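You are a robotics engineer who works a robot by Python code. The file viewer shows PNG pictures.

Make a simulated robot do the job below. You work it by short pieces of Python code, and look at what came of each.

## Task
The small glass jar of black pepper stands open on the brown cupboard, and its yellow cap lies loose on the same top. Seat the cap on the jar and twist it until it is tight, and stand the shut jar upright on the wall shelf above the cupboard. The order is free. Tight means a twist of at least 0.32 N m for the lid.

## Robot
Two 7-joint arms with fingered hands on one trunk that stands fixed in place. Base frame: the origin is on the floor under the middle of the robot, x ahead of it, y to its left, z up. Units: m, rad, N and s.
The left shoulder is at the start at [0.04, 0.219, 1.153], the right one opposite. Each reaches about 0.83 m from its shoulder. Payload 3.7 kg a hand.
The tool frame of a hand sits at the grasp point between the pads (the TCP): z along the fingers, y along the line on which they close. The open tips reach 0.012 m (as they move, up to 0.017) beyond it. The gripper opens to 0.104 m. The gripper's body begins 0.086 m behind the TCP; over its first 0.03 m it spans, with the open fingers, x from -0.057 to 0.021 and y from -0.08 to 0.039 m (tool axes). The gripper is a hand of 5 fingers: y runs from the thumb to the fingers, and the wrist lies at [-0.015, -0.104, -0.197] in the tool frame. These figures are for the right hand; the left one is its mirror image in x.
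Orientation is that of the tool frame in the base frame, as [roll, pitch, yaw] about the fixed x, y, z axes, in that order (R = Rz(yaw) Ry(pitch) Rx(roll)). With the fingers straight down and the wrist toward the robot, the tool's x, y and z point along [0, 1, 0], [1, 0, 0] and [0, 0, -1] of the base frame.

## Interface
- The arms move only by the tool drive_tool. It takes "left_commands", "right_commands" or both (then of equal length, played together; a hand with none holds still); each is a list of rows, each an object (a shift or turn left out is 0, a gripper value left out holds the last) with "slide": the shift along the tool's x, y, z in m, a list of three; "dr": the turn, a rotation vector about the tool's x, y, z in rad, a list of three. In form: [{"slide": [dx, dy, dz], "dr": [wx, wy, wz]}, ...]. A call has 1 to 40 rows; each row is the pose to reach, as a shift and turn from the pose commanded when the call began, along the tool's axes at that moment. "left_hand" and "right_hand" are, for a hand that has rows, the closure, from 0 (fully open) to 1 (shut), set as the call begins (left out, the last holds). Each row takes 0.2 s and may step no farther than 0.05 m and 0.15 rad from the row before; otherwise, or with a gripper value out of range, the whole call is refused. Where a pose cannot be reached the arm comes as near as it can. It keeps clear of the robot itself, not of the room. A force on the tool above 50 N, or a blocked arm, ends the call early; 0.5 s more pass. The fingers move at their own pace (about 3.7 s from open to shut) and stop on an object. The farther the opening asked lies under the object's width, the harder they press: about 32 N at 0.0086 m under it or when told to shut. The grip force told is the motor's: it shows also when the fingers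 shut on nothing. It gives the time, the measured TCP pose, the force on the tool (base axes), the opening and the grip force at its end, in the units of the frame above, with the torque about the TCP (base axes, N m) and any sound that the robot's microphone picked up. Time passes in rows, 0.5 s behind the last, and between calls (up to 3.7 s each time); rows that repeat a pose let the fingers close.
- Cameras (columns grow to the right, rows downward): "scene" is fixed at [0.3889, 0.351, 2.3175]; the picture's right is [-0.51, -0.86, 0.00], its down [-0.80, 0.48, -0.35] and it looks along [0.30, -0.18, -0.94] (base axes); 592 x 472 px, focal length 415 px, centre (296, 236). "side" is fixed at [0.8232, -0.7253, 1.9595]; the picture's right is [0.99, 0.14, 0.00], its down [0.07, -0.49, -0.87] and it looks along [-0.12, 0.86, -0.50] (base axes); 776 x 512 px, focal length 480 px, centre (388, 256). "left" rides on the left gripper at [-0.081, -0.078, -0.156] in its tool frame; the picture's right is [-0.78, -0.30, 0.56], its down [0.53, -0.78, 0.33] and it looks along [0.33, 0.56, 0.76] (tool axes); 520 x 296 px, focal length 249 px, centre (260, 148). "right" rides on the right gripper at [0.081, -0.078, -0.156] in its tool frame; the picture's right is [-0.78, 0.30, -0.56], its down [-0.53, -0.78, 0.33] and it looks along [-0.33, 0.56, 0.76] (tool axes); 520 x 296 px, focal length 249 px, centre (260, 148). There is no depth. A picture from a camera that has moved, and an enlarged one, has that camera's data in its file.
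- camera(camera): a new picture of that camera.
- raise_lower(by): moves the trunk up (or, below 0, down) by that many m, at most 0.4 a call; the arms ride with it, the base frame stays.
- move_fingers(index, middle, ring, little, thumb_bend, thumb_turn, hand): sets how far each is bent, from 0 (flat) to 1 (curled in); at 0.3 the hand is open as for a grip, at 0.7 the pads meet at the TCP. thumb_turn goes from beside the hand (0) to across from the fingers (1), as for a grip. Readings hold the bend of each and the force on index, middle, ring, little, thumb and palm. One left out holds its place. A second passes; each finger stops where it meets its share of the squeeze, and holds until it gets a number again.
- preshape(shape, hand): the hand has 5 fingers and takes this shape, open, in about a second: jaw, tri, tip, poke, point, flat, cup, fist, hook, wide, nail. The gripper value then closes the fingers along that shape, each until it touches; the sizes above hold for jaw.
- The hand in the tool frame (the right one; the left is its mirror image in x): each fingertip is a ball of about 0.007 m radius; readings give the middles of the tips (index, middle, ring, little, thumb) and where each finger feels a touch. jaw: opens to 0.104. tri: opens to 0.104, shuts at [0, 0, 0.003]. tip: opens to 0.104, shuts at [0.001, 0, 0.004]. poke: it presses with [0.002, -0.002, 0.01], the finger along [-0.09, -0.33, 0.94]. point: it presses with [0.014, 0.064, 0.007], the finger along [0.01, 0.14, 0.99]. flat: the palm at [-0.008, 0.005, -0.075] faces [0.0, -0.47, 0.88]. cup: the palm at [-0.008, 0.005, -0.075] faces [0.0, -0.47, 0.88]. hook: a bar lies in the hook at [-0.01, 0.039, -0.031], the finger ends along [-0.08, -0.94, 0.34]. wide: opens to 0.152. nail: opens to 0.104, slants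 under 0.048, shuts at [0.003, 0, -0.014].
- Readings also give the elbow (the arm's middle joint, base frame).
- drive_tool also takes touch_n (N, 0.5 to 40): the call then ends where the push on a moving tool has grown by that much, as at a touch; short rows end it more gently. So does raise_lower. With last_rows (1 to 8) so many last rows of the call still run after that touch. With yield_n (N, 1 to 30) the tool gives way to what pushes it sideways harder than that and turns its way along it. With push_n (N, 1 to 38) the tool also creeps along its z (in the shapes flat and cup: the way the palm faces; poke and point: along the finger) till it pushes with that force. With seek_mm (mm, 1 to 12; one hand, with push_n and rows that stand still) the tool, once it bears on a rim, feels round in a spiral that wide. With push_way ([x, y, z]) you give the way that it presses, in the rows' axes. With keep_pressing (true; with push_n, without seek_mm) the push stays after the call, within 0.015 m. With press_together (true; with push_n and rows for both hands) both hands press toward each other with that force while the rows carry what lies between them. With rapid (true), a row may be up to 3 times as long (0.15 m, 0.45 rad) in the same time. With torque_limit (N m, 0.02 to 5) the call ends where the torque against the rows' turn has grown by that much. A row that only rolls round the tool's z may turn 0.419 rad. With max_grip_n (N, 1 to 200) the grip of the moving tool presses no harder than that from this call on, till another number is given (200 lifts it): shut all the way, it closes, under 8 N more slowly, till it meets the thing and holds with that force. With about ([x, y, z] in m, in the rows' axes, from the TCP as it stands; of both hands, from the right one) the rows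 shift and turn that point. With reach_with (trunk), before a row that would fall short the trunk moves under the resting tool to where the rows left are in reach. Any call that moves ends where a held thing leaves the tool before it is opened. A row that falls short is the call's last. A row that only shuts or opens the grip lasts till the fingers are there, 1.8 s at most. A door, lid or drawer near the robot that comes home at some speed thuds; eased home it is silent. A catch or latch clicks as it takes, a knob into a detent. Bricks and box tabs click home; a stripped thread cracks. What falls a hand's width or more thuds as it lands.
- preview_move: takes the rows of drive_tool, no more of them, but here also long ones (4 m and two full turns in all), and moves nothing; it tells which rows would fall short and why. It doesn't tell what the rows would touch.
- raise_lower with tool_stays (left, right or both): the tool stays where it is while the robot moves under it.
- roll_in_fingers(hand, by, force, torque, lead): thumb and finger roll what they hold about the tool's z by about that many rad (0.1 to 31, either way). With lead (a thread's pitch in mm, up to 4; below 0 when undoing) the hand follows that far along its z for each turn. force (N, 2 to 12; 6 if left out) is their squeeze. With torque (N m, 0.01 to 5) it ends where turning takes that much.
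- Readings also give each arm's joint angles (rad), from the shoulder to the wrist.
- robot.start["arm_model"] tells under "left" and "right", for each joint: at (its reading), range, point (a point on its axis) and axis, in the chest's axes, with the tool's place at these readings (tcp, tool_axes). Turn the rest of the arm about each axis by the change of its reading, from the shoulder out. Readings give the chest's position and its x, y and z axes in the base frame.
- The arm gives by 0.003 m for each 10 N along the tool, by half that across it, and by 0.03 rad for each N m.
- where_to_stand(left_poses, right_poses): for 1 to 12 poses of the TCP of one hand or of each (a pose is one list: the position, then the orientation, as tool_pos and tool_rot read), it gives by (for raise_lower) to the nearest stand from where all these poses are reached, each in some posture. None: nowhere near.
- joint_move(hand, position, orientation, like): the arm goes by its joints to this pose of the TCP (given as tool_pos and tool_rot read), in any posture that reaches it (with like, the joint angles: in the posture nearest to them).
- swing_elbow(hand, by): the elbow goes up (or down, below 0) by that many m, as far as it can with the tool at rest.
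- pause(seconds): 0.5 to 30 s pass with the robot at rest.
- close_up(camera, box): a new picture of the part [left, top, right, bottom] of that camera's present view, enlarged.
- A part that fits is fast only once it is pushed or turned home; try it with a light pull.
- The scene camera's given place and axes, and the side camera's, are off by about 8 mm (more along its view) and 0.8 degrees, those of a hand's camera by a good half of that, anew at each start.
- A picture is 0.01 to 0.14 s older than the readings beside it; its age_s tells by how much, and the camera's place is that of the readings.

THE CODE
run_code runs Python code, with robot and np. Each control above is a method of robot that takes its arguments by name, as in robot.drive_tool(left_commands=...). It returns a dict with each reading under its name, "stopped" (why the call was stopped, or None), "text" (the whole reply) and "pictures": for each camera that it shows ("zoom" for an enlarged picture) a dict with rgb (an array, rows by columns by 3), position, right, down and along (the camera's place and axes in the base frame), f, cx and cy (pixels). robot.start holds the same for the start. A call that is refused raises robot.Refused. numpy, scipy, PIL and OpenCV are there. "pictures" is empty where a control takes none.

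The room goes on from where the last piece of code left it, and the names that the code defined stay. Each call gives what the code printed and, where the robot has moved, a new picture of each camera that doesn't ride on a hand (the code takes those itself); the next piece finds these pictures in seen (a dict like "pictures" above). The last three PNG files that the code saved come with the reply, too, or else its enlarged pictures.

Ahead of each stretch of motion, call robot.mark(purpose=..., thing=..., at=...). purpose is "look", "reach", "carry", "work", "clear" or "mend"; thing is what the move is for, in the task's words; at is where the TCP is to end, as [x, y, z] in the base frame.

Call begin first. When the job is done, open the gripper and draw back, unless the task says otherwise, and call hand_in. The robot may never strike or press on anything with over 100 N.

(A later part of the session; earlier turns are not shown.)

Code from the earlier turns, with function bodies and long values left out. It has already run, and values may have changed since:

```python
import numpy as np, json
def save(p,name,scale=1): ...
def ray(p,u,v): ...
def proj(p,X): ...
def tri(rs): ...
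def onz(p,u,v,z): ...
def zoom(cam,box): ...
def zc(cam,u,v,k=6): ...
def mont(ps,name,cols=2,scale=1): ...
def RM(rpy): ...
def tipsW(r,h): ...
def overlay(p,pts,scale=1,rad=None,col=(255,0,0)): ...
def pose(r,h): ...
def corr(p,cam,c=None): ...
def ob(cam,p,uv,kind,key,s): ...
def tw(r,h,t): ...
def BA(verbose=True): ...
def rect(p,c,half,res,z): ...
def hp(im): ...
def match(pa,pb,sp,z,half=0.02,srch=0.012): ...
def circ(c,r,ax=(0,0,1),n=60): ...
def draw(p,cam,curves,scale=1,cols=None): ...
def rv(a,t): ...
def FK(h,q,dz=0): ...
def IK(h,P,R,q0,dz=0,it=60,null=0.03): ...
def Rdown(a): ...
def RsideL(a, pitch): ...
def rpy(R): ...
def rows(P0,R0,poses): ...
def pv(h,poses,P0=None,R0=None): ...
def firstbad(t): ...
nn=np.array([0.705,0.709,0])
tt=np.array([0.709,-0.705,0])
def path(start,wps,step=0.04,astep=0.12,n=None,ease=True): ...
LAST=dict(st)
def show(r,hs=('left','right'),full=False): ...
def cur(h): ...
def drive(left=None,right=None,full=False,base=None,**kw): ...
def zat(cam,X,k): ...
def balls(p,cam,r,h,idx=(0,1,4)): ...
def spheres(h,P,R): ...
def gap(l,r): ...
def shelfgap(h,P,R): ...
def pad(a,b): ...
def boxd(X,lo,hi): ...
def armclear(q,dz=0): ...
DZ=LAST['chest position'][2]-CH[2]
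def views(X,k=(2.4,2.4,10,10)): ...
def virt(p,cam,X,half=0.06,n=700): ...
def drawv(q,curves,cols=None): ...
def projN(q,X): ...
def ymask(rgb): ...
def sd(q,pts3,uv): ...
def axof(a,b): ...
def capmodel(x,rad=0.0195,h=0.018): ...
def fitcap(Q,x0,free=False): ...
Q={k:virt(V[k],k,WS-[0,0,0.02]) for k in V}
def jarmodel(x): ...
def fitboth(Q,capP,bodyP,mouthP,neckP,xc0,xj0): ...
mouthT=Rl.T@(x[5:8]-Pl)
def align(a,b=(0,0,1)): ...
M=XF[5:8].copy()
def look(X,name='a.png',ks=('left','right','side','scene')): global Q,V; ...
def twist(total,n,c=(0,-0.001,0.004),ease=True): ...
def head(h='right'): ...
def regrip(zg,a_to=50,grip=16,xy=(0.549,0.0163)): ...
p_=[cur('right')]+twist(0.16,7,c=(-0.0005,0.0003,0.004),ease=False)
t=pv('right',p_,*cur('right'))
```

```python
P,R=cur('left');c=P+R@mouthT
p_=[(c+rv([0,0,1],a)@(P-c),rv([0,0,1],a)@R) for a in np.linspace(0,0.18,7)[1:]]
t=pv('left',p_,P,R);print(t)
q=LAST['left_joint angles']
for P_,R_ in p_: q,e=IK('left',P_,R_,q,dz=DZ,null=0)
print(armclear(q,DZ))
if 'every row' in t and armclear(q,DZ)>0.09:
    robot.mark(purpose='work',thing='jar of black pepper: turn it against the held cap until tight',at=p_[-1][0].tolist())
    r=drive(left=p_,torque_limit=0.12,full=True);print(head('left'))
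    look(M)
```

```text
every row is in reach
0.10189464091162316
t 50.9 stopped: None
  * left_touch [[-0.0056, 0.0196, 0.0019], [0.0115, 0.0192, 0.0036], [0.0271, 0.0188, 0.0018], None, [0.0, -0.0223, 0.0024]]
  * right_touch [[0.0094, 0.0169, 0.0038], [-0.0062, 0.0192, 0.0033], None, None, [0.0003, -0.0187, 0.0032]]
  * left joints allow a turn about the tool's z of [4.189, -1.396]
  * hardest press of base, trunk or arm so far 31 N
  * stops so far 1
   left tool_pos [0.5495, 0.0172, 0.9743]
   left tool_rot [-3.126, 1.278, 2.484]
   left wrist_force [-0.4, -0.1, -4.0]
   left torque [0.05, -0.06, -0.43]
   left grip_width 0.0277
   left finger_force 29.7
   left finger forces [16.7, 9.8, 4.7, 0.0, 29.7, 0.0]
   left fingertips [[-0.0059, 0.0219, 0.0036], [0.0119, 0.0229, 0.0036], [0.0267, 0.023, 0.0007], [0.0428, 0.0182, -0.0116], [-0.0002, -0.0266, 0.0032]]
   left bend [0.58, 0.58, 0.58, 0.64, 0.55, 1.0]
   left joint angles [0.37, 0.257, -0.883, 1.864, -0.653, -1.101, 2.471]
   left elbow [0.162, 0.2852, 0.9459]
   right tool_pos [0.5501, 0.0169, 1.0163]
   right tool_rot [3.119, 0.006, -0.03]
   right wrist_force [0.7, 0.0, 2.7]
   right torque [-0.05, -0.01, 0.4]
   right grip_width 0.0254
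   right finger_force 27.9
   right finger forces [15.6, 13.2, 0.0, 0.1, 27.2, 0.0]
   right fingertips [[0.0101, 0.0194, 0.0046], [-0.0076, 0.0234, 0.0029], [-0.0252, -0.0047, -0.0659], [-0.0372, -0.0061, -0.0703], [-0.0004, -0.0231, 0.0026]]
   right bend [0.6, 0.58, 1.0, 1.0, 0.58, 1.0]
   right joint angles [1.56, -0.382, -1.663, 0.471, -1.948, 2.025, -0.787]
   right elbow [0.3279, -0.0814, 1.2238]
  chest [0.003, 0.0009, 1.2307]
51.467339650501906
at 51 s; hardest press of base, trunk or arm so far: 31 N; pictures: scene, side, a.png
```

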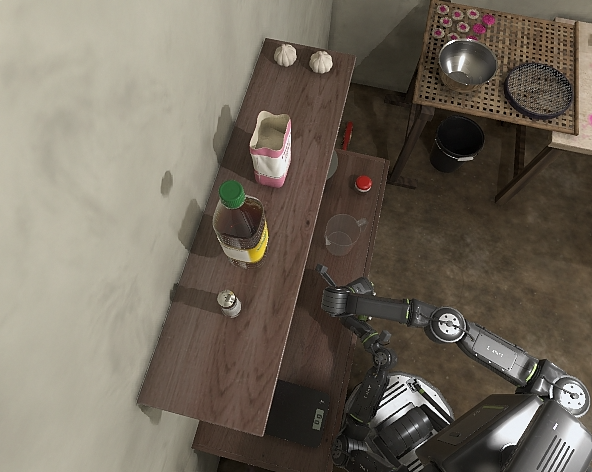

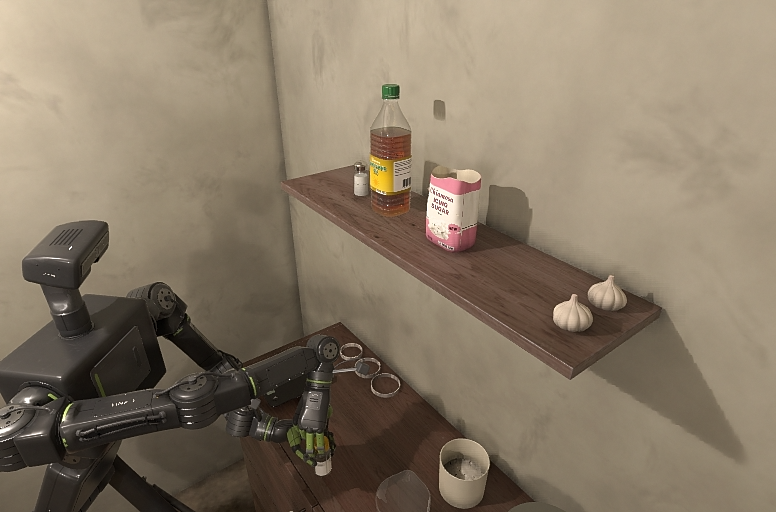

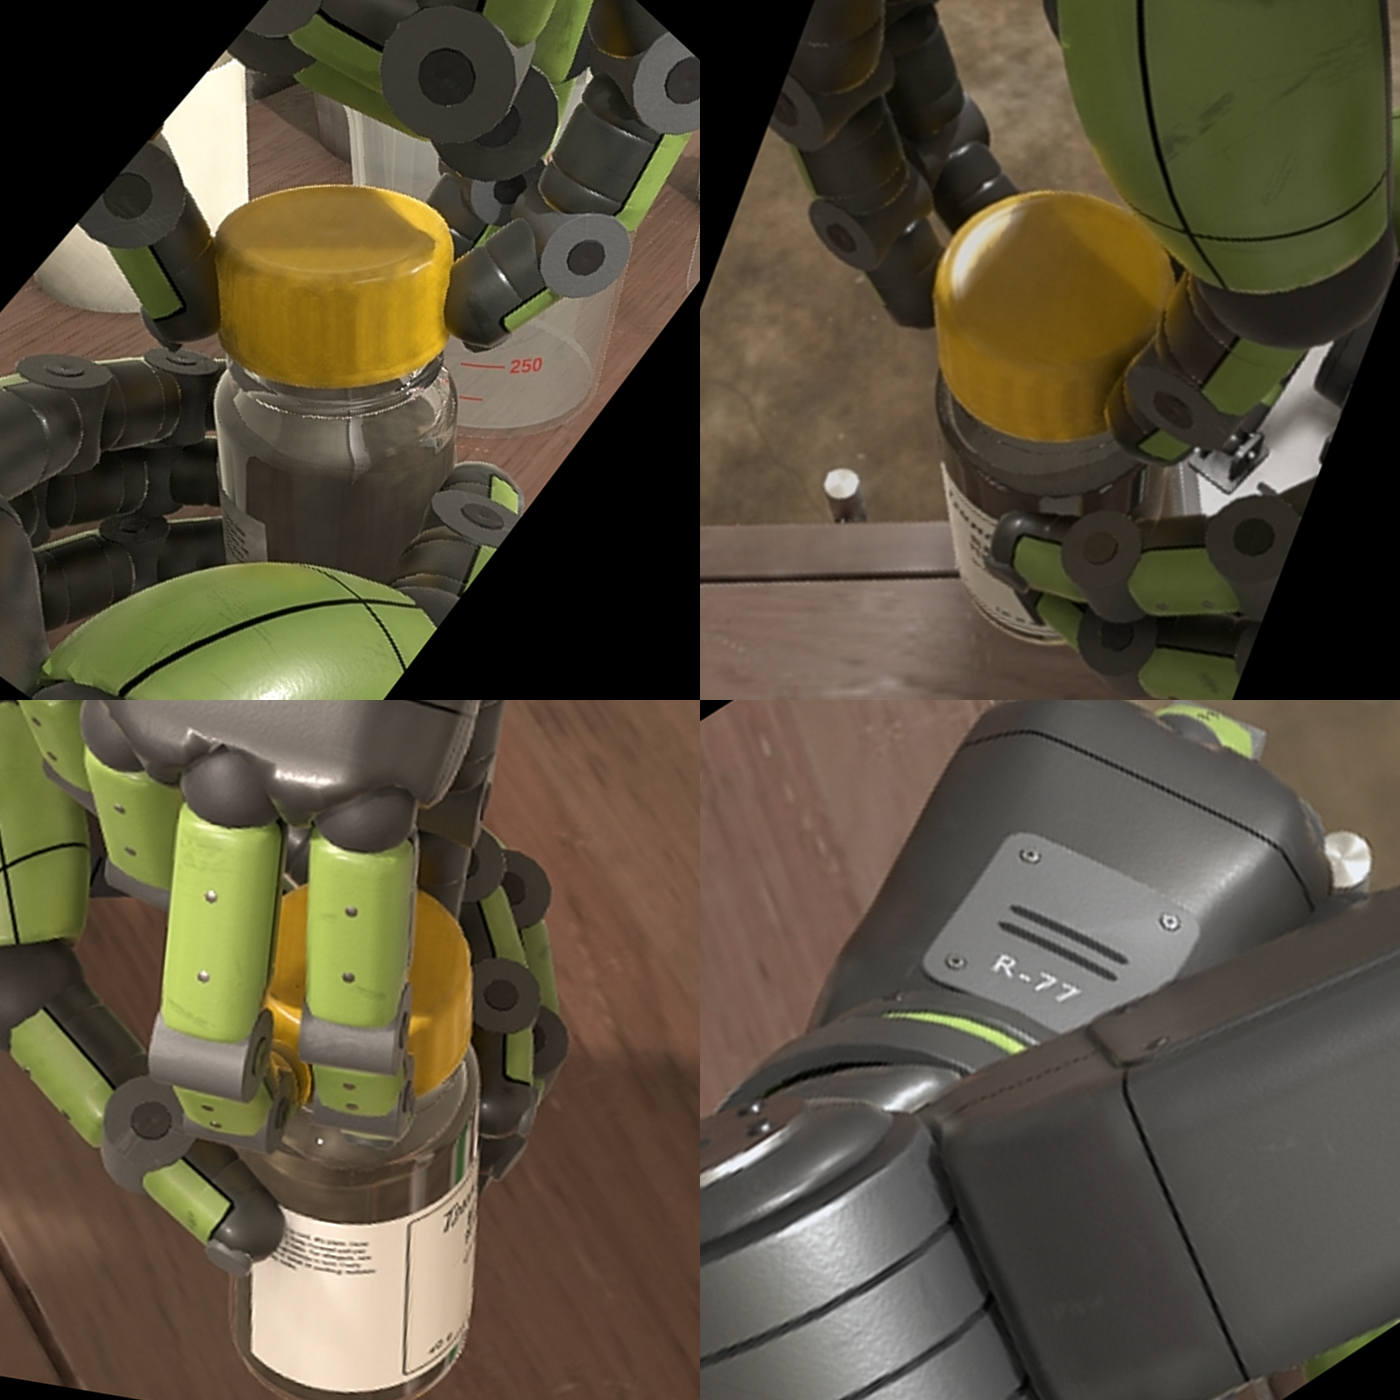

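```python
P,R=cur('right')
robot.mark(purpose='work',thing='yellow cap: light pull to check that it holds',at=(P+[0,0,0.004]).tolist())
r=drive(right=[(P+[0,0,0.002],R),(P+[0,0,0.004],R)])
look(M,'a.png',('left','side'))
def armpts(h,q):
    pts=FK(h,q,DZ)[2];return np.vstack([np.linspace(pts[1],pts[3],8)[3:],np.linspace(pts[3],pts[5],10)])
def simul(pL,pR,null=0.003):
    ql=LAST['left_joint angles'];qr=LAST['right_joint angles'];o=[]
    for a,b in zip(pL,pR):
        ql,e1=IK('left',*a,ql,dz=DZ,null=null);qr,e2=IK('right',*b,qr,dz=DZ,null=null)
        A=armpts('left',ql);B=armpts('right',qr);sa,ra=spheres('left',*a);sb,rb=spheres('right',*b)
        AA=np.vstack([A,sa,[a[0]+[0,0,0.035]]]);rA=np.r_[[0.06]*len(A),ra,0.025];BB=np.vstack([B,sb]);rB=np.r_[[0.06]*len(B),rb]
        g=(np.linalg.norm(AA[:,None]-BB[None],axis=2)-rA[:,None]-rB[None]).min()
        jb=boxd(np.array([a[0]-[0,0,0.04],a[0],a[0]+[0,0,0.035]]),[0.558,-0.047,1.483],[0.8,0.85,1.511]).min()-0.025
        o.append([g,armclear(ql,DZ),boxd(A,[0.558,-0.047,1.483],[0.8,0.85,1.511]).min(),shelfgap('left',*a),jb,e1,e2,*FK('left',ql,DZ)[2][3]])
    np.set_printoptions(linewidth=200,suppress=True)
    print('gap, arm-cupboard, arm-shelf, hand-shelf, jar-shelf, errs, elbow');print(np.round(o,3));print(ql.round(2))
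pit=16.6
SP=0.65*nn+0.05*tt;print(SP)
pR=[cur('right')]+path(cur('right'),[(cur('right')[0]+[0,-0.002,0.035],cur('right')[1]),(np.array([0.50,-0.22,1.10]),Rdown(-40))],step=0.035)
pL=[cur('left')]*9+path(cur('left'),[(np.array([0.55,0.06,1.25]),RsideL(-28,pit)),(np.array([0.505,0.18,1.55]),RsideL(-5,pit)),(np.array([0.495,0.31,1.612]),RsideL(12,pit)),(SP+[0,0,1.585],RsideL(22,pit))],step=0.04)
pL,pR=pad(pL,pR);print(len(pL));simul(pL,pR)
print(robot.preview_move(left_commands=rows(*cur('left'),pL),right_commands=rows(*cur('right'),pR))['text'])
```

```text
t 52.5 stopped: None
  * left_touch [[-0.0066, 0.0188, 0.0023], [0.0108, 0.0191, 0.0043], [0.0266, 0.018, 0.001], None, [0.0, -0.023, 0.0031]]
  * right_touch [[0.0093, 0.0173, 0.0042], [-0.0064, 0.0185, 0.0033], None, None, [0.0002, -0.0191, 0.0031]]
  * right joints allow a turn about the tool's z of [0.0, -2.443]
  * hardest press of base, trunk or arm so far 31 N
  * stops so far 1
   left tool_pos [0.5499, 0.0156, 0.9759]
   left tool_rot [-3.138, 1.282, 2.474]
   left wrist_force [-0.2, -2.5, -0.5]
   left torque [0.07, -0.06, -0.39]
   left grip_width 0.0278
   left finger_force 30.0
   left finger forces [16.4, 9.0, 4.6, 0.0, 30.9, 0.1]
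   right tool_pos [0.5483, 0.0155, 1.0193]
   right tool_rot [3.123, 0.005, -0.025]
   right wrist_force [1.4, 2.3, 1.0]
   right torque [-0.01, 0.01, 0.44]
   right grip_width 0.0252
   right finger_force 27.9
   right finger forces [14.9, 12.0, 0.0, 0.0, 27.5, 0.0]
[0.4937 0.4256 0.    ]
33
gap, arm-cupboard, arm-shelf, hand-shelf, jar-shelf, errs, elbow
[[-0.006  0.101  0.494  0.427  0.473  0.     0.014  0.164  0.283  0.946]
 [ 0.004  0.101  0.494  0.427  0.473  0.     0.014  0.163  0.282  0.946]
 [ 0.022  0.101  0.495  0.427  0.473  0.     0.013  0.162  0.281  0.945]
 [ 0.031  0.101  0.496  0.427  0.473  0.     0.     0.161  0.28   0.944]
 [ 0.032  0.101  0.497  0.427  0.473  0.     0.     0.159  0.278  0.943]
 [ 0.036  0.101  0.497  0.427  0.473  0.     0.     0.158  0.277  0.943]
 [ 0.047  0.101  0.498  0.427  0.473  0.     0.     0.157  0.276  0.942]
 [ 0.069  0.101  0.499  0.427  0.473  0.     0.     0.156  0.275  0.941]
 [ 0.102  0.101  0.499  0.427  0.473  0.     0.     0.155  0.274  0.941]
 [ 0.124  0.101  0.499  0.416  0.46   0.     0.     0.159  0.271  0.942]
 [ 0.134  0.103  0.496  0.394  0.433  0.     0.     0.168  0.265  0.944]
 [ 0.12   0.107  0.48   0.364  0.395  0.     0.     0.183  0.256  0.951]
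 [ 0.108  0.114  0.45   0.335  0.357  0.     0.     0.202  0.244  0.96 ]
 [ 0.105  0.125  0.42   0.308  0.32   0.     0.     0.223  0.232  0.972]
 [ 0.091  0.14   0.393  0.283  0.283  0.     0.     0.245  0.219  0.989]
 [ 0.074  0.155  0.367  0.248  0.247  0.     0.     0.267  0.207  1.01 ]
 [ 0.069  0.176  0.343  0.213  0.212  0.     0.     0.289  0.196  1.035]
 [ 0.077  0.207  0.324  0.179  0.177  0.     0.     0.309  0.184  1.066]
 [ 0.097  0.243  0.309  0.145  0.143  0.     0.     0.326  0.175  1.101]
 [ 0.126  0.281  0.299  0.113  0.114  0.     0.     0.333  0.146  1.131]
 [ 0.146  0.316  0.293  0.079  0.091  0.     0.     0.334  0.119  1.164]
 [ 0.148  0.352  0.288  0.05   0.079  0.     0.     0.335  0.106  1.2  ]
 [ 0.151  0.387  0.282  0.036  0.072  0.     0.     0.336  0.101  1.235]
 [ 0.157  0.419  0.275  0.029  0.064  0.     0.     0.335  0.104  1.266]
 [ 0.168  0.445  0.265  0.026  0.054  0.     0.     0.334  0.114  1.293]
 [ 0.181  0.464  0.254  0.024  0.04   0.     0.     0.332  0.126  1.316]
 [ 0.2    0.48   0.238  0.03   0.031  0.     0.     0.33   0.143  1.338]
 [ 0.222  0.493  0.221  0.043  0.031  0.     0.     0.328  0.163  1.354]
 [ 0.241  0.496  0.203  0.05   0.036  0.     0.     0.328  0.181  1.361]
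 [ 0.257  0.492  0.183  0.048  0.034  0.     0.     0.331  0.199  1.358]
 [ 0.269  0.483  0.161  0.04   0.026  0.     0.     0.335  0.218  1.35 ]
 [ 0.277  0.472  0.145  0.03   0.016  0.     0.     0.339  0.231  1.341]
 [ 0.281  0.466  0.136  0.023  0.009  0.     0.     0.341  0.237  1.334]]
[ 1.84  0.05  0.05  1.33 -1.02 -1.76  1.34]
every row is in reach
left fingertips at the last pose, as now bent (base frame): [[0.486, 0.45, 1.588], [0.481, 0.449, 1.571], [0.473, 0.446, 1.557], [0.46, 0.435, 1.545], [0.503, 0.404, 1.583]]
right fingertips at the last pose, as now bent (base frame): [[0.518, -0.225, 1.096], [0.508, -0.241, 1.096], [0.476, -0.235, 1.166], [0.467, -0.244, 1.171], [0.478, -0.204, 1.097]]
at 53 s; hardest press of base, trunk or arm so far: 31 N; pictures: scene, side, a.png
```

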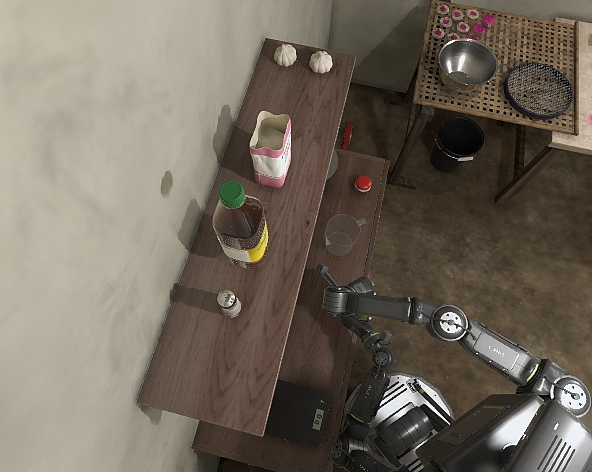

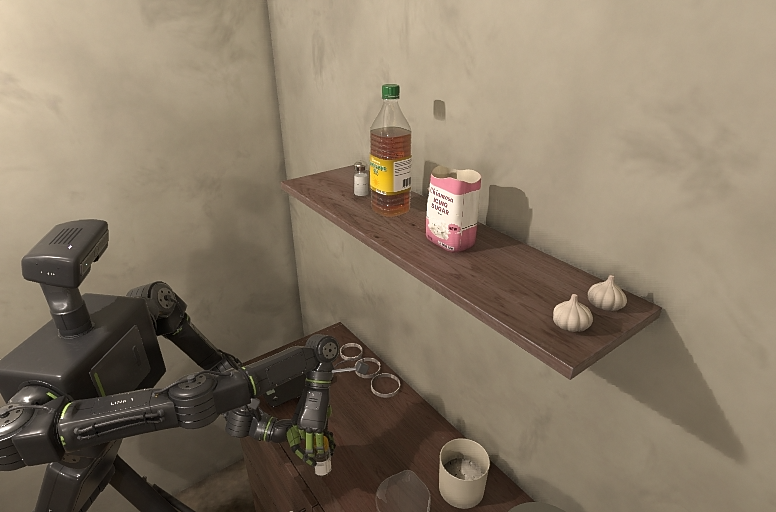

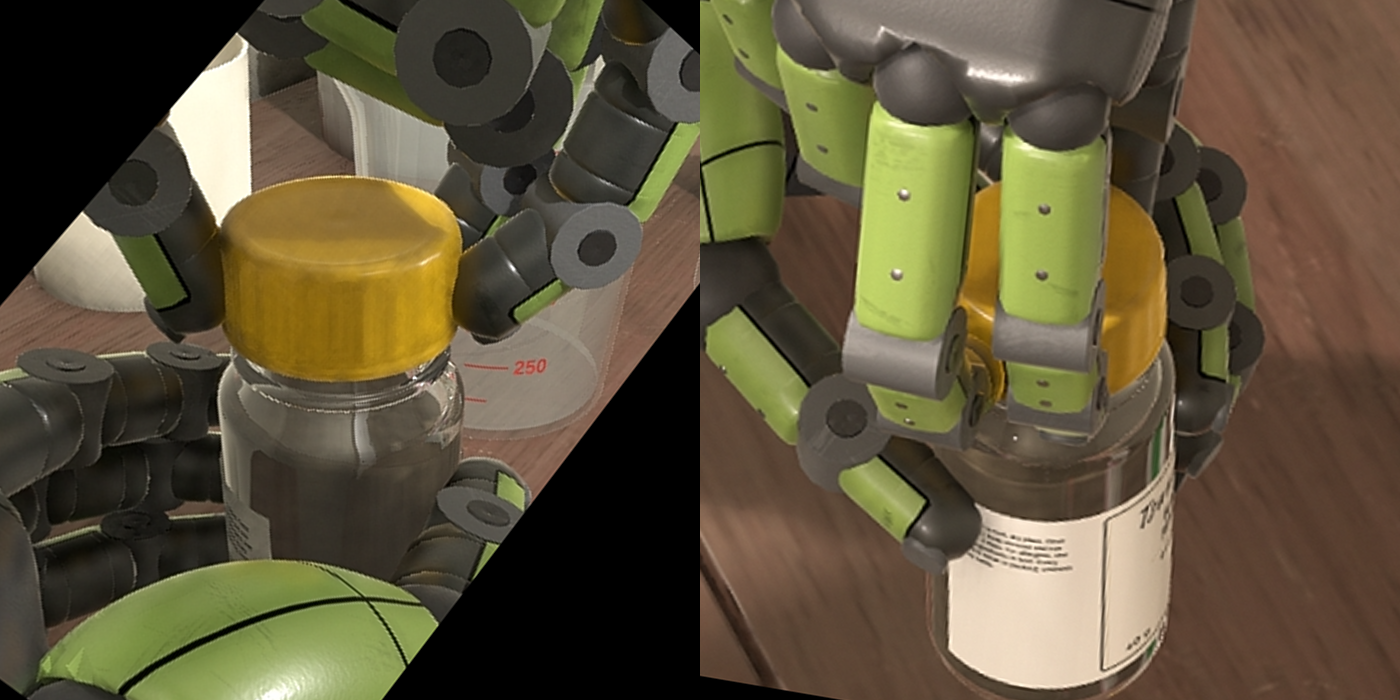

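```python
P,R=cur('right')
r=drive(right=[(P+[0,0.0005,0.002],R),(P+[0,0.001,0.0045],R)])
look(M,'pull.png',('left','side'))
pull=(-r['right_wrist_force'][2]+r['left_wrist_force'][2]+1.2)/2;print('pull',pull)
if pull>1.5:
    pR=[cur('right')]+path(cur('right'),[(cur('right')[0]+[0,-0.001,0.034],Rdown(-78)),(np.array([0.50,-0.25,1.10]),Rdown(-30))],step=0.032)
    t=pv('right',pR,*cur('right'));print(t,[p[0].round(3) for p in pR[:6]])
    if 'every row' in t:
        robot.mark(purpose='clear',thing='yellow cap',at=pR[-1][0].tolist())
        r=drive(right=pR,right_hand=0.46,full=True)
        look(M,'a.png',('left','side','scene'))
```

```text
t 53.4 stopped: None
  * left_touch [[-0.0058, 0.0191, 0.0017], [0.0096, 0.019, 0.0036], [0.027, 0.0184, 0.0005], None, [-0.0013, -0.0228, 0.0024]]
  * right_touch [[0.0087, 0.0176, 0.0034], [-0.0056, 0.0186, 0.0045], None, None, [0.0012, -0.0192, 0.0027]]
  * right joints allow a turn about the tool's z of [0.0, -2.443]
  * hardest press of base, trunk or arm so far 31 N
  * stops so far 1
   left tool_pos [0.5496, 0.0156, 0.978]
   left tool_rot [-3.137, 1.286, 2.477]
   left wrist_force [-2.3, -0.9, 5.2]
   left torque [0.1, -0.11, -0.45]
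   left grip_width 0.0278
   left finger_force 30.4
   left finger forces [16.3, 9.0, 4.4, 0.0, 30.6, 0.1]
   right tool_pos [0.547, 0.0158, 1.0228]
   right tool_rot [3.121, 0.005, -0.025]
   right wrist_force [2.0, 1.2, -6.2]
   right torque [-0.03, -0.01, 0.48]
   right grip_width 0.0247
   right finger_force 27.9
   right finger forces [15.4, 11.3, 0.1, 0.0, 26.5, 0.1]
pull 6.3
every row is in reach [array([0.547, 0.016, 1.023]), array([0.547, 0.016, 1.029]), array([0.547, 0.015, 1.043]), array([0.547, 0.015, 1.057]), array([0.546, 0.011, 1.065]), array([ 0.544, -0.001,  1.072])]
t 59.2 stopped: None
  * left_touch [[-0.0049, 0.0171, 0.0018], [0.011, 0.0181, 0.0038], [0.0272, 0.017, 0.0], None, [0.0009, -0.0229, 0.0027]]
  * right joints allow a turn about the tool's z of [5.061, -1.047]
  * hardest press of base, trunk or arm so far 31 N
  * stops so far 1
   left tool_pos [0.5487, 0.0155, 0.9743]
   left tool_rot [-3.131, 1.278, 2.499]
   left wrist_force [0.2, 0.2, -1.1]
   left torque [-0.02, -0.01, -0.01]
   left grip_width 0.0263
   left finger_force 30.5
   left finger forces [14.9, 11.2, 4.7, 0.0, 31.3, 0.0]
   left fingertips [[-0.0057, 0.0206, 0.0043], [0.0106, 0.0218, 0.0025], [0.0276, 0.0214, -0.0002], [0.0428, 0.0182, -0.0116], [0.0009, -0.0279, 0.003]]
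   left bend [0.6, 0.59, 0.59, 0.64, 0.55, 1.0]
   left joint angles [0.365, 0.244, -0.883, 1.852, -0.675, -1.108, 2.485]
   left elbow [0.1647, 0.2811, 0.9461]
   right tool_pos [0.4966, -0.2489, 1.1008]
   right tool_rot [-3.138, -0.008, 1.031]
   right wrist_force [1.0, 0.2, -0.2]
   right torque [-0.01, 0.03, -0.02]
   right grip_width 0.0569
   right finger_force 0.1
   right finger forces [0.1, 0.0, 0.0, 0.0, 0.1, 0.1]
   right fingertips [[0.0098, 0.0352, 0.0039], [-0.0074, 0.035, 0.0036], [-0.0253, -0.0064, -0.056], [-0.0365, -0.0076, -0.062], [0.001, -0.0362, 0.0034]]
   right bend [0.48, 0.48, 0.95, 0.96, 0.47, 1.0]
   right joint angles [2.011, 0.89, -1.89, 2.005, -1.957, 1.515, -1.494]
   right elbow [0.2374, -0.455, 1.3177]
  chest [0.0028, -0.0011, 1.2337]
at 59 s; hardest press of base, trunk or arm so far: 31 N; pictures: scene, side, pull.png, a.png
```

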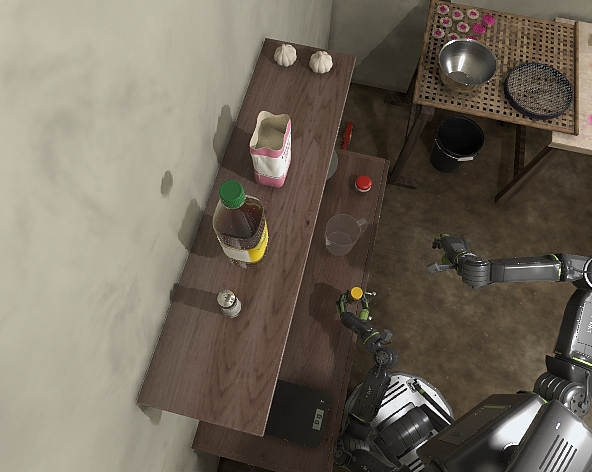

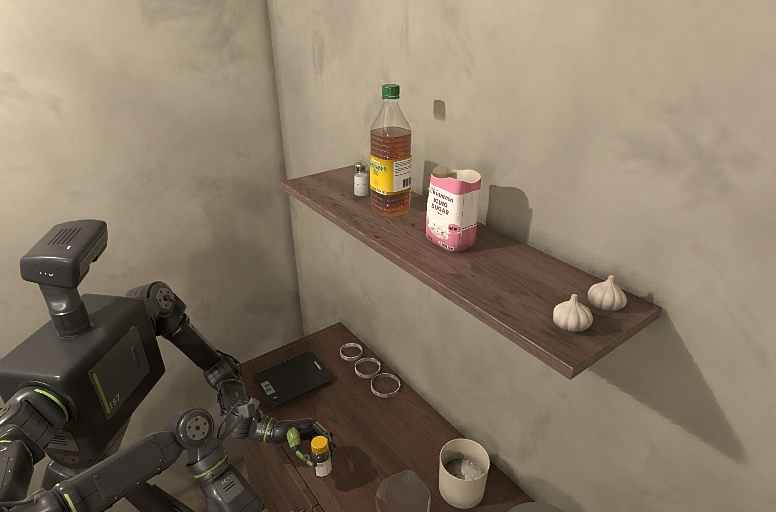

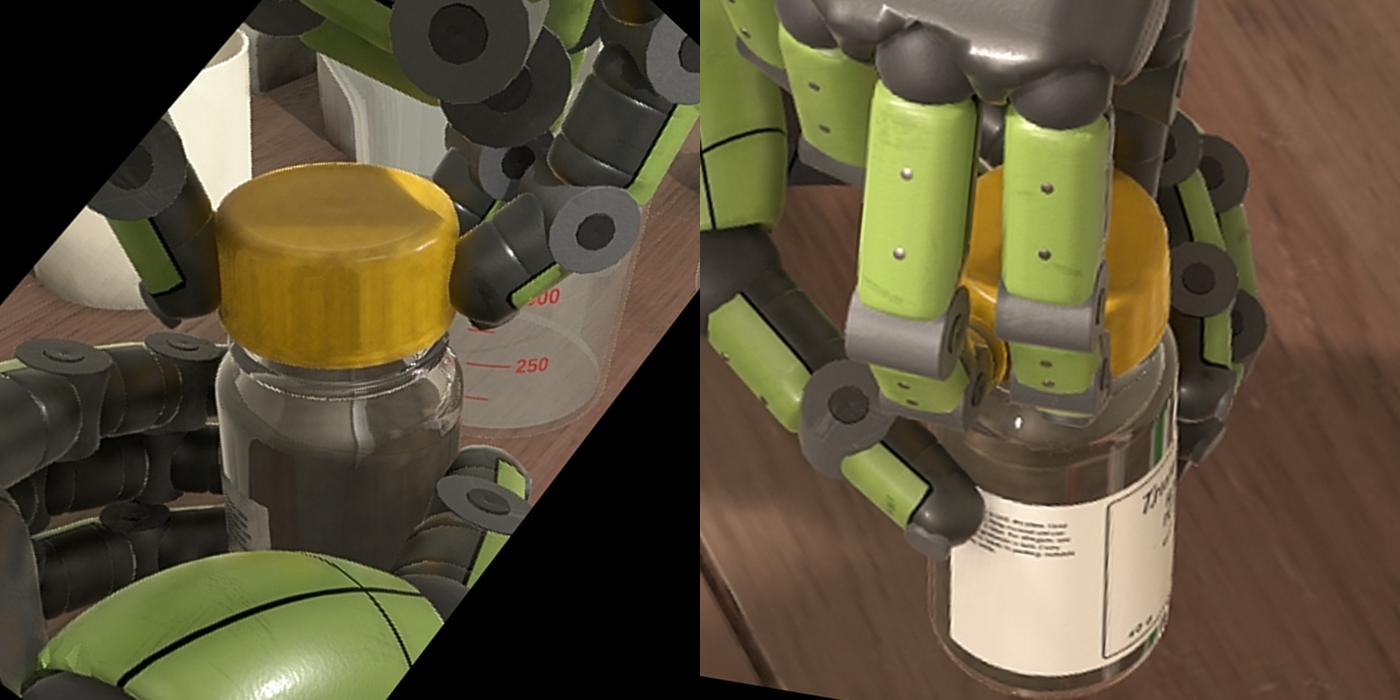

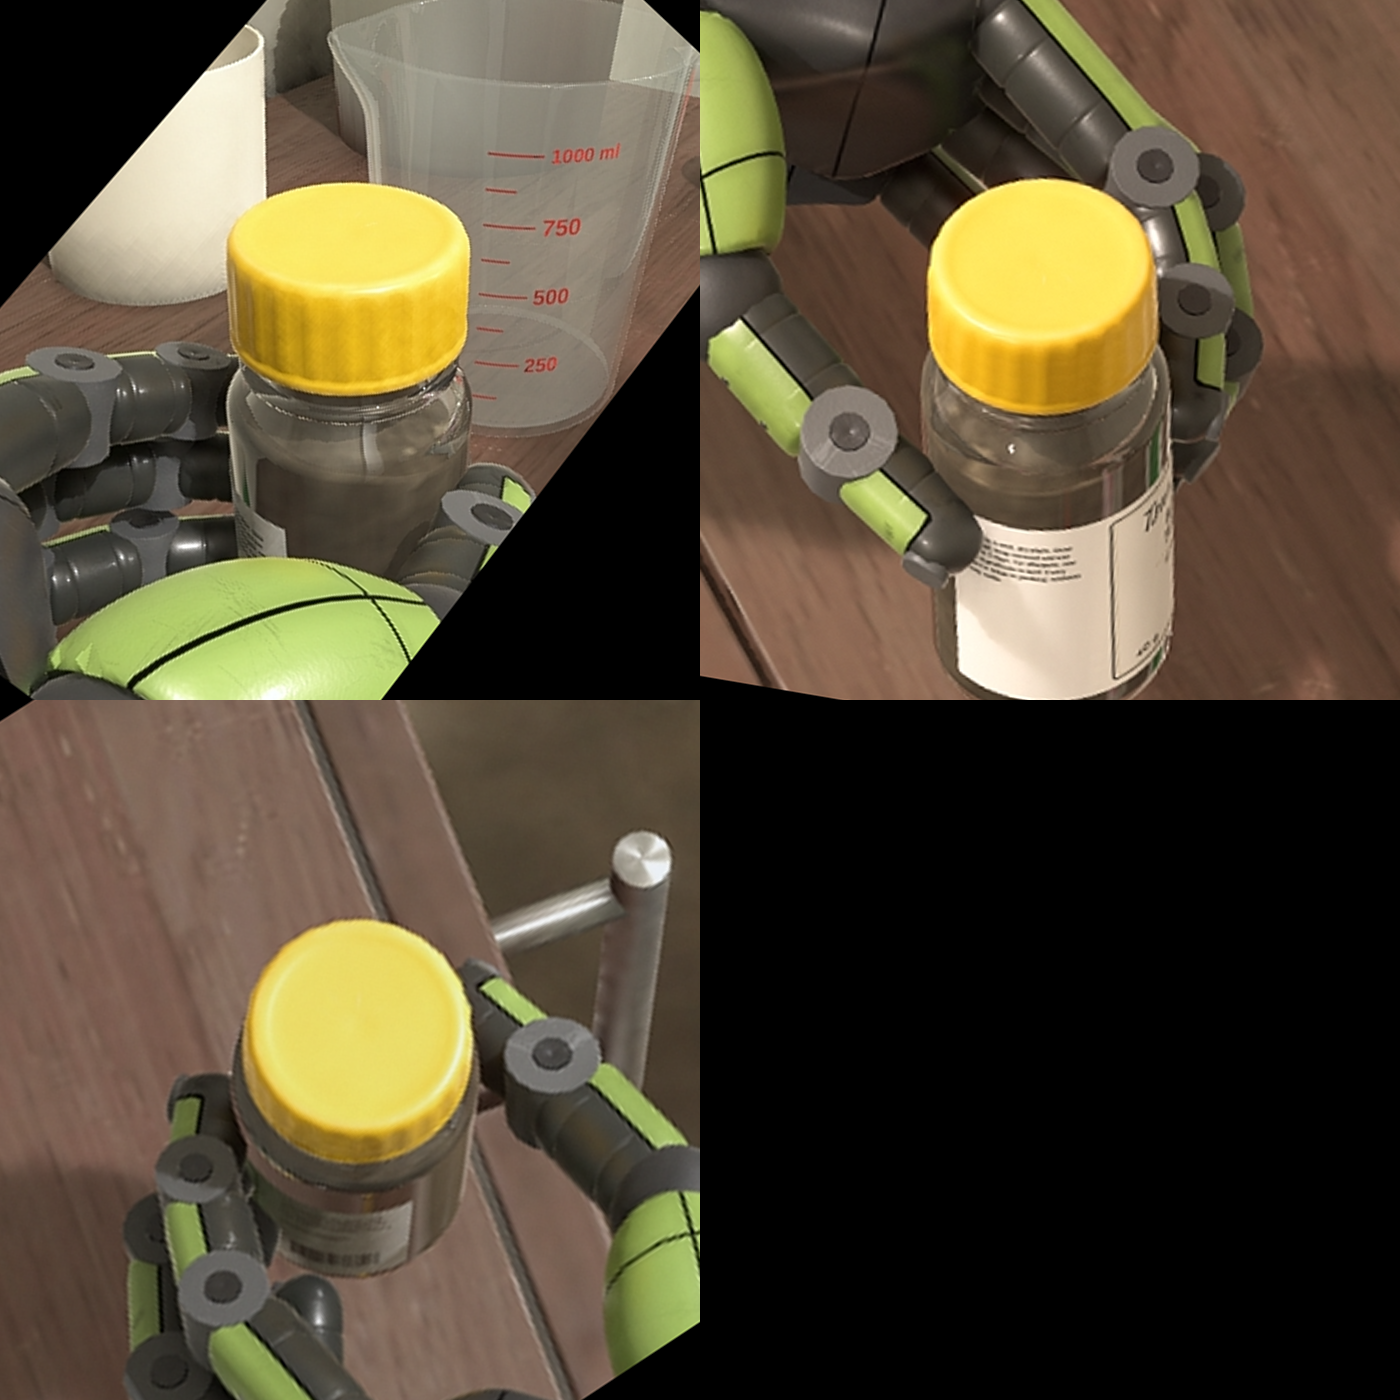

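```python
off={'left':(0,0),'side':(700,0),'scene':(0,700)}
capP={'left':[(228,250),(231,330),(470,250),(467,325),(350,183),(280,194),(420,194),(350,393),(280,382),(420,381)],
'side':[(929,290),(1157,290),(1044,179),(1044,415),(975,199),(1110,197),(985,402),(1105,400)],
'scene':[(357,919),(244,1040),(473,1030),(357,1163),(290,940),(430,945),(290,1143),(430,1138)]}
bodyP={'left':[(228,405),(233,490),(472,405),(468,460)],'side':[(921,420),(933,630),(1171,420),(1173,530),(1175,620),(960,685)],'scene':[(231,1080),(478,1100),(468,1200),(350,1277),(420,1255),(290,1262)]}
x=fitboth(Q,capP,bodyP,{},{},np.r_[M-[0,0,0.016],0,0],np.r_[M,0,0])
Pl,Rl=cur('left');jarA=Rl.T@axof(*x[8:10]);baseT=Rl.T@(x[:3]-0.0835*axof(*x[8:10])-Pl);print(jarA,baseT)
def Rjar(hd):
    R=RsideL(hd,17);return align(R@jarA)@R
assert np.degrees(np.hypot(*x[8:10]))<4
ZS=1.511
Rp=Rjar(22);Pp=SP+[0,0,ZS]-Rp@baseT;print(Pp)
pL=path(cur('left'),[(np.array([0.545,0.05,1.25]),Rjar(-28)),(np.array([0.495,0.16,1.555]),Rjar(-5)),(np.array([0.49,0.30,1.62]),Rjar(12)),(Pp+[0,0,0.02],Rp)],step=0.04)
simul(pL,[cur('right')]*len(pL))
t=pv('left',pL,*cur('left'));print(t)
```

```text
cap [0.5465 0.0143 1.0064] [-1.1  0.2] +- [0.7 0.5] jar [0.546  0.0148 1.0209] [-1.5  1.2] +- [0.2 0.2]
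dims [0.0195 0.0176 0.0216 0.0165 0.017 ] offs [ 0.3 -3.3  0.5  0.3  1.9  6.2] rms 0.8228107991552757
[-0.94722149 -0.0031153  -0.32056472] [ 0.04866135 -0.00211344  0.01657475]
[0.4927547  0.42767021 1.56239977]
gap, arm-cupboard, arm-shelf, hand-shelf, jar-shelf, errs, elbow
[[0.17  0.102 0.494 0.418 0.462 0.    0.    0.168 0.277 0.946]
 [0.152 0.104 0.492 0.397 0.436 0.    0.    0.177 0.271 0.949]
 [0.131 0.11  0.483 0.367 0.398 0.    0.    0.192 0.26  0.956]
 [0.118 0.118 0.453 0.338 0.362 0.    0.    0.211 0.248 0.965]
 [0.114 0.13  0.424 0.312 0.325 0.    0.    0.231 0.235 0.978]
 [0.118 0.142 0.397 0.288 0.29  0.    0.    0.252 0.221 0.995]
 [0.103 0.159 0.372 0.254 0.255 0.    0.    0.274 0.207 1.017]
 [0.098 0.183 0.349 0.219 0.221 0.    0.    0.294 0.195 1.042]
 [0.102 0.215 0.333 0.187 0.188 0.    0.    0.313 0.182 1.073]
 [0.117 0.25  0.32  0.155 0.157 0.    0.    0.323 0.155 1.101]
 [0.141 0.282 0.312 0.126 0.13  0.    0.    0.323 0.116 1.129]
 [0.163 0.319 0.306 0.094 0.11  0.007 0.    0.327 0.099 1.165]
 [0.168 0.356 0.296 0.07  0.099 0.023 0.    0.333 0.1   1.203]
 [0.173 0.392 0.287 0.057 0.094 0.031 0.    0.335 0.101 1.24 ]
 [0.177 0.425 0.28  0.051 0.087 0.03  0.    0.333 0.102 1.272]
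 [0.182 0.453 0.277 0.05  0.078 0.022 0.    0.328 0.103 1.3  ]
 [0.189 0.475 0.274 0.046 0.066 0.007 0.    0.323 0.104 1.322]
 [0.206 0.492 0.263 0.044 0.053 0.    0.    0.32  0.117 1.343]
 [0.228 0.505 0.244 0.049 0.045 0.    0.    0.319 0.137 1.362]
 [0.249 0.513 0.226 0.056 0.044 0.    0.    0.318 0.157 1.374]
 [0.264 0.512 0.208 0.058 0.044 0.    0.    0.32  0.175 1.376]
 [0.276 0.505 0.187 0.053 0.038 0.    0.    0.325 0.193 1.37 ]
 [0.287 0.492 0.164 0.041 0.027 0.    0.    0.331 0.211 1.359]
 [0.294 0.479 0.147 0.029 0.014 0.    0.    0.336 0.223 1.347]
 [0.297 0.472 0.137 0.021 0.006 0.    0.    0.339 0.229 1.34 ]]
[ 1.86  0.02  0.1   1.3  -1.07 -1.75  1.31]
every row is in reach
at 59 s; hardest press of base, trunk or arm so far: 31 N; pictures: scene, side
```

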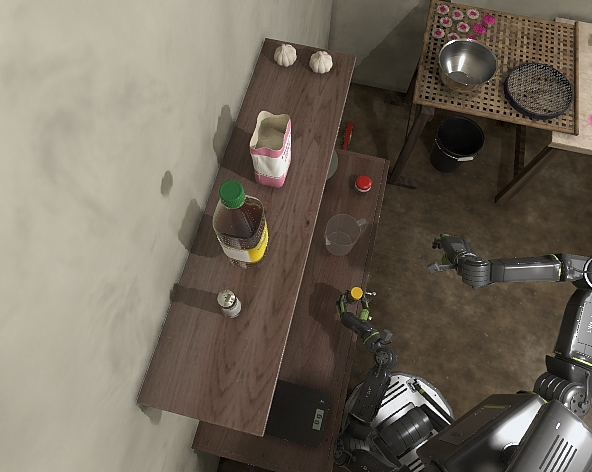

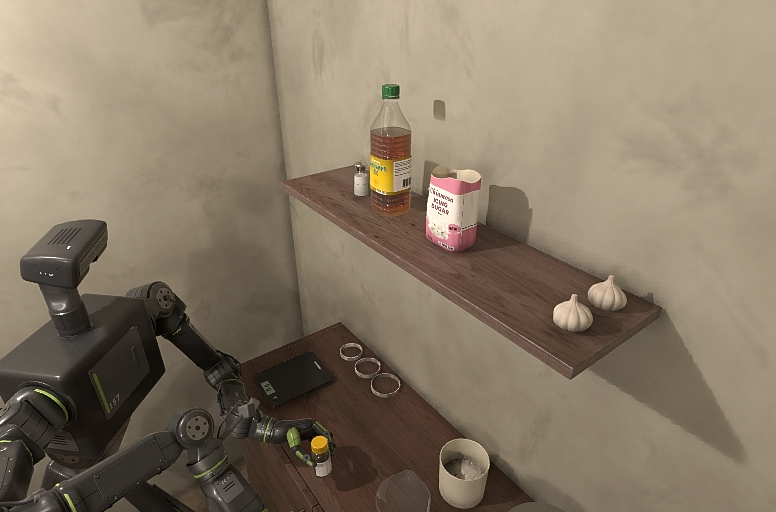

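```python
def Rj2(hd,up=0):
    R=Rjar(hd);return rv(R[:,1],-np.radians(up))@R
cands={}
for name,(h1,h2,h3,u) in {'a':(-38,-20,5,0),'b':(-38,-20,5,8),'c':(-34,-12,10,10)}.items():
    p_=path(cur('left'),[(np.array([0.555,0.05,1.25]),Rj2(h1,u)),(np.array([0.505,0.16,1.555]),Rj2(h2,u)),(np.array([0.495,0.30,1.62]),Rj2(h3,u/3)),(Pp+[0,0,0.02],Rp)],step=0.04)
    q=LAST['left_joint angles'];qs=[];es=[]
    for a in p_: q,e=IK('left',*a,q,dz=DZ,null=0.003);qs.append(q);es.append(e)
    qs=np.array(qs);print(name,len(p_),max(es),qs.min(0).round(2),qs.max(0).round(2),np.abs(np.diff(qs,axis=0)).max().round(2),pv('left',p_,*cur('left')));cands[name]=p_
simul(cands['b'],[cur('right')]*len(cands['b']))
```

```text
a 25 0.011150714178996202 [ 0.38 -0.37 -0.87  1.25 -1.04 -1.98  1.22] [ 1.98  0.24  0.09  2.13 -0.14 -1.14  2.44] 0.27 every row is in reach
b 25 0.005276432028175578 [ 0.38 -0.27 -0.87  1.28 -0.93 -1.98  1.36] [ 1.95  0.24 -0.04  2.15 -0.19 -1.13  2.45] 0.18 every row is in reach
c 25 0.0005220006101329681 [ 0.38 -0.25 -0.87  1.26 -0.92 -1.98  1.37] [ 1.95  0.23 -0.05  2.14 -0.35 -1.13  2.45] 0.13 every row is in reach
gap, arm-cupboard, arm-shelf, hand-shelf, jar-shelf, errs, elbow
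[[0.172 0.102 0.494 0.418 0.462 0.    0.    0.168 0.279 0.947]
 [0.157 0.104 0.491 0.396 0.435 0.    0.    0.176 0.277 0.95 ]
 [0.142 0.109 0.482 0.365 0.397 0.    0.    0.191 0.274 0.957]
 [0.135 0.116 0.451 0.336 0.36  0.    0.    0.207 0.27  0.966]
 [0.135 0.121 0.421 0.308 0.323 0.    0.    0.224 0.264 0.977]
 [0.122 0.13  0.392 0.281 0.287 0.    0.    0.243 0.259 0.99 ]
 [0.108 0.143 0.364 0.254 0.252 0.    0.    0.262 0.253 1.007]
 [0.103 0.16  0.337 0.219 0.217 0.    0.    0.282 0.246 1.027]
 [0.108 0.185 0.315 0.184 0.183 0.    0.    0.303 0.235 1.053]
 [0.122 0.218 0.297 0.149 0.151 0.    0.    0.322 0.225 1.085]
 [0.145 0.255 0.284 0.117 0.123 0.    0.    0.338 0.216 1.122]
 [0.175 0.295 0.272 0.085 0.101 0.    0.    0.35  0.211 1.16 ]
 [0.208 0.328 0.264 0.058 0.09  0.005 0.    0.353 0.183 1.189]
 [0.205 0.363 0.263 0.043 0.085 0.002 0.    0.349 0.145 1.216]
 [0.199 0.397 0.259 0.037 0.079 0.    0.    0.346 0.132 1.247]
 [0.201 0.423 0.253 0.031 0.07  0.    0.    0.343 0.134 1.275]
 [0.209 0.445 0.246 0.027 0.059 0.    0.    0.341 0.14  1.3  ]
 [0.225 0.467 0.235 0.032 0.048 0.    0.    0.337 0.153 1.326]
 [0.248 0.486 0.22  0.043 0.042 0.    0.    0.332 0.171 1.348]
 [0.27  0.498 0.204 0.055 0.043 0.    0.    0.328 0.189 1.364]
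 [0.286 0.501 0.189 0.057 0.044 0.    0.    0.327 0.206 1.368]
 [0.3   0.497 0.173 0.052 0.038 0.    0.    0.329 0.222 1.365]
 [0.312 0.487 0.154 0.041 0.027 0.    0.    0.332 0.24  1.356]
 [0.32  0.477 0.138 0.029 0.014 0.    0.    0.335 0.252 1.345]
 [0.324 0.47  0.13  0.021 0.006 0.    0.    0.337 0.258 1.339]]
[ 1.85  0.12 -0.04  1.3  -0.93 -1.84  1.36]
at 59 s; hardest press of base, trunk or arm so far: 31 N; pictures: scene, side
```

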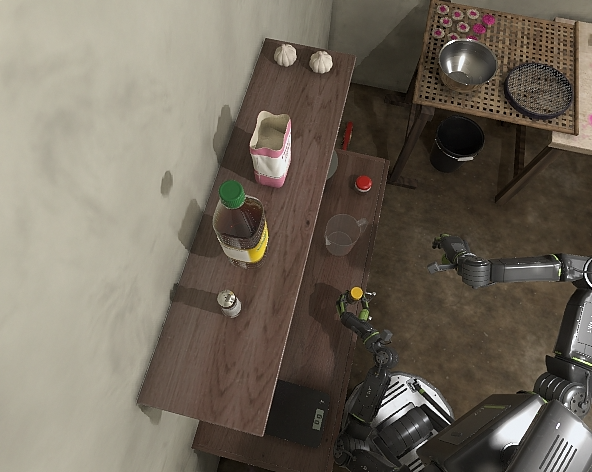

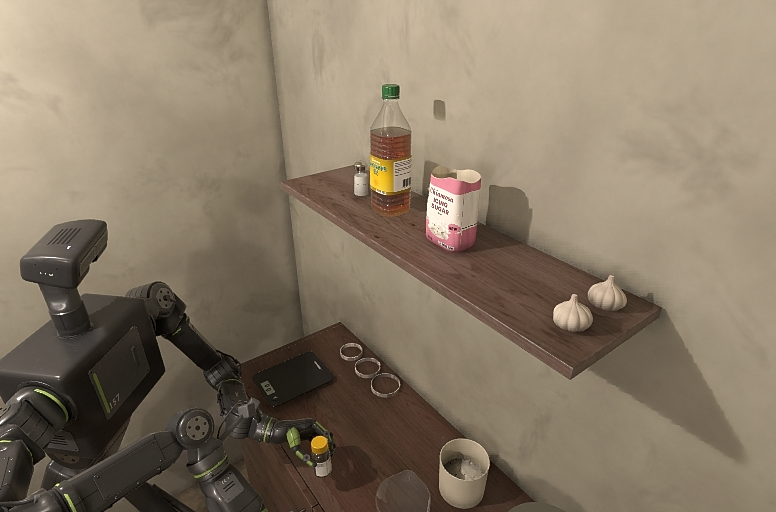

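```python
pL=path(cur('left'),[(np.array([0.552,0.045,1.25]),Rj2(-34,11)),(np.array([0.497,0.15,1.555]),Rj2(-12,11)),(np.array([0.492,0.295,1.62]),Rj2(10,3)),(Pp+[0,0,0.02],Rp)],step=0.04)
t=pv('left',pL,*cur('left'));print(t,np.round([shelfgap('left',*a) for a in pL],3))
if 'every row' in t:
    robot.mark(purpose='carry',thing='shut jar of black pepper to the wall shelf',at=Pp.tolist())
    r=drive(left=pL,full=True)
    Pl,Rl=cur('left');print('base',Pl+Rl@baseT,'axis',Rl@jarA)
    look(Pl+[0,0,0.02],'a.png',('left','side','scene'))
```

```text
every row is in reach [0.419 0.399 0.37  0.343 0.317 0.293 0.259 0.224 0.19  0.157 0.121 0.09  0.067 0.057 0.052 0.046 0.042 0.041 0.047 0.056 0.057 0.052 0.041 0.028 0.021]
t 64.7 stopped: None
  * left_touch [[-0.0049, 0.0177, 0.0018], [0.0109, 0.018, 0.0031], [0.0272, 0.017, -0.0005], None, [0.0011, -0.0232, 0.0027]]
  * left joints allow a turn about the tool's z of [4.014, -1.222]
  * hardest press of base, trunk or arm so far 31 N
  * stops so far 1
   left tool_pos [0.4947, 0.4312, 1.5815]
   left tool_rot [-3.113, 1.245, -2.739]
   left wrist_force [0.9, 0.1, -2.2]
   left torque [0.0, -0.01, 0.02]
   left grip_width 0.0264
   left finger_force 29.8
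   left finger forces [15.0, 11.0, 3.4, 0.1, 30.3, 0.1]
   left fingertips [[-0.0057, 0.0206, 0.0043], [0.0106, 0.0218, 0.0025], [0.0276, 0.0214, -0.0002], [0.0428, 0.0182, -0.0116], [-0.0003, -0.0277, 0.0032]]
   left bend [0.6, 0.59, 0.59, 0.64, 0.55, 1.0]
   left joint angles [1.859, 0.199, -0.126, 1.311, -0.812, -1.895, 1.412]
   left elbow [0.3348, 0.2806, 1.3405]
   right tool_pos [0.4971, -0.2483, 1.1016]
   right tool_rot [-3.138, -0.008, 1.031]
   right wrist_force [-0.4, 0.2, -0.4]
   right torque [0.0, 0.0, 0.03]
   right grip_width 0.0569
   right finger_force 0.1
   right finger forces [0.0, 0.0, 0.0, 0.0, 0.0, 0.0]
   right fingertips [[0.0098, 0.0352, 0.0039], [-0.0074, 0.035, 0.0036], [-0.0253, -0.0064, -0.056], [-0.0365, -0.0076, -0.062], [0.001, -0.0362, 0.0034]]
   right bend [0.48, 0.48, 0.95, 0.96, 0.47, 1.0]
   right joint angles [2.014, 0.892, -1.888, 2.007, -1.953, 1.517, -1.494]
   right elbow [0.2358, -0.4564, 1.3179]
  chest [0.003, -0.0002, 1.2315]
base [0.4957727  0.42884562 1.53011496] axis [-0.00282252  0.00537433  0.99998157]
at 65 s; hardest press of base, trunk or arm so far: 31 N; pictures: scene, side, a.png
```

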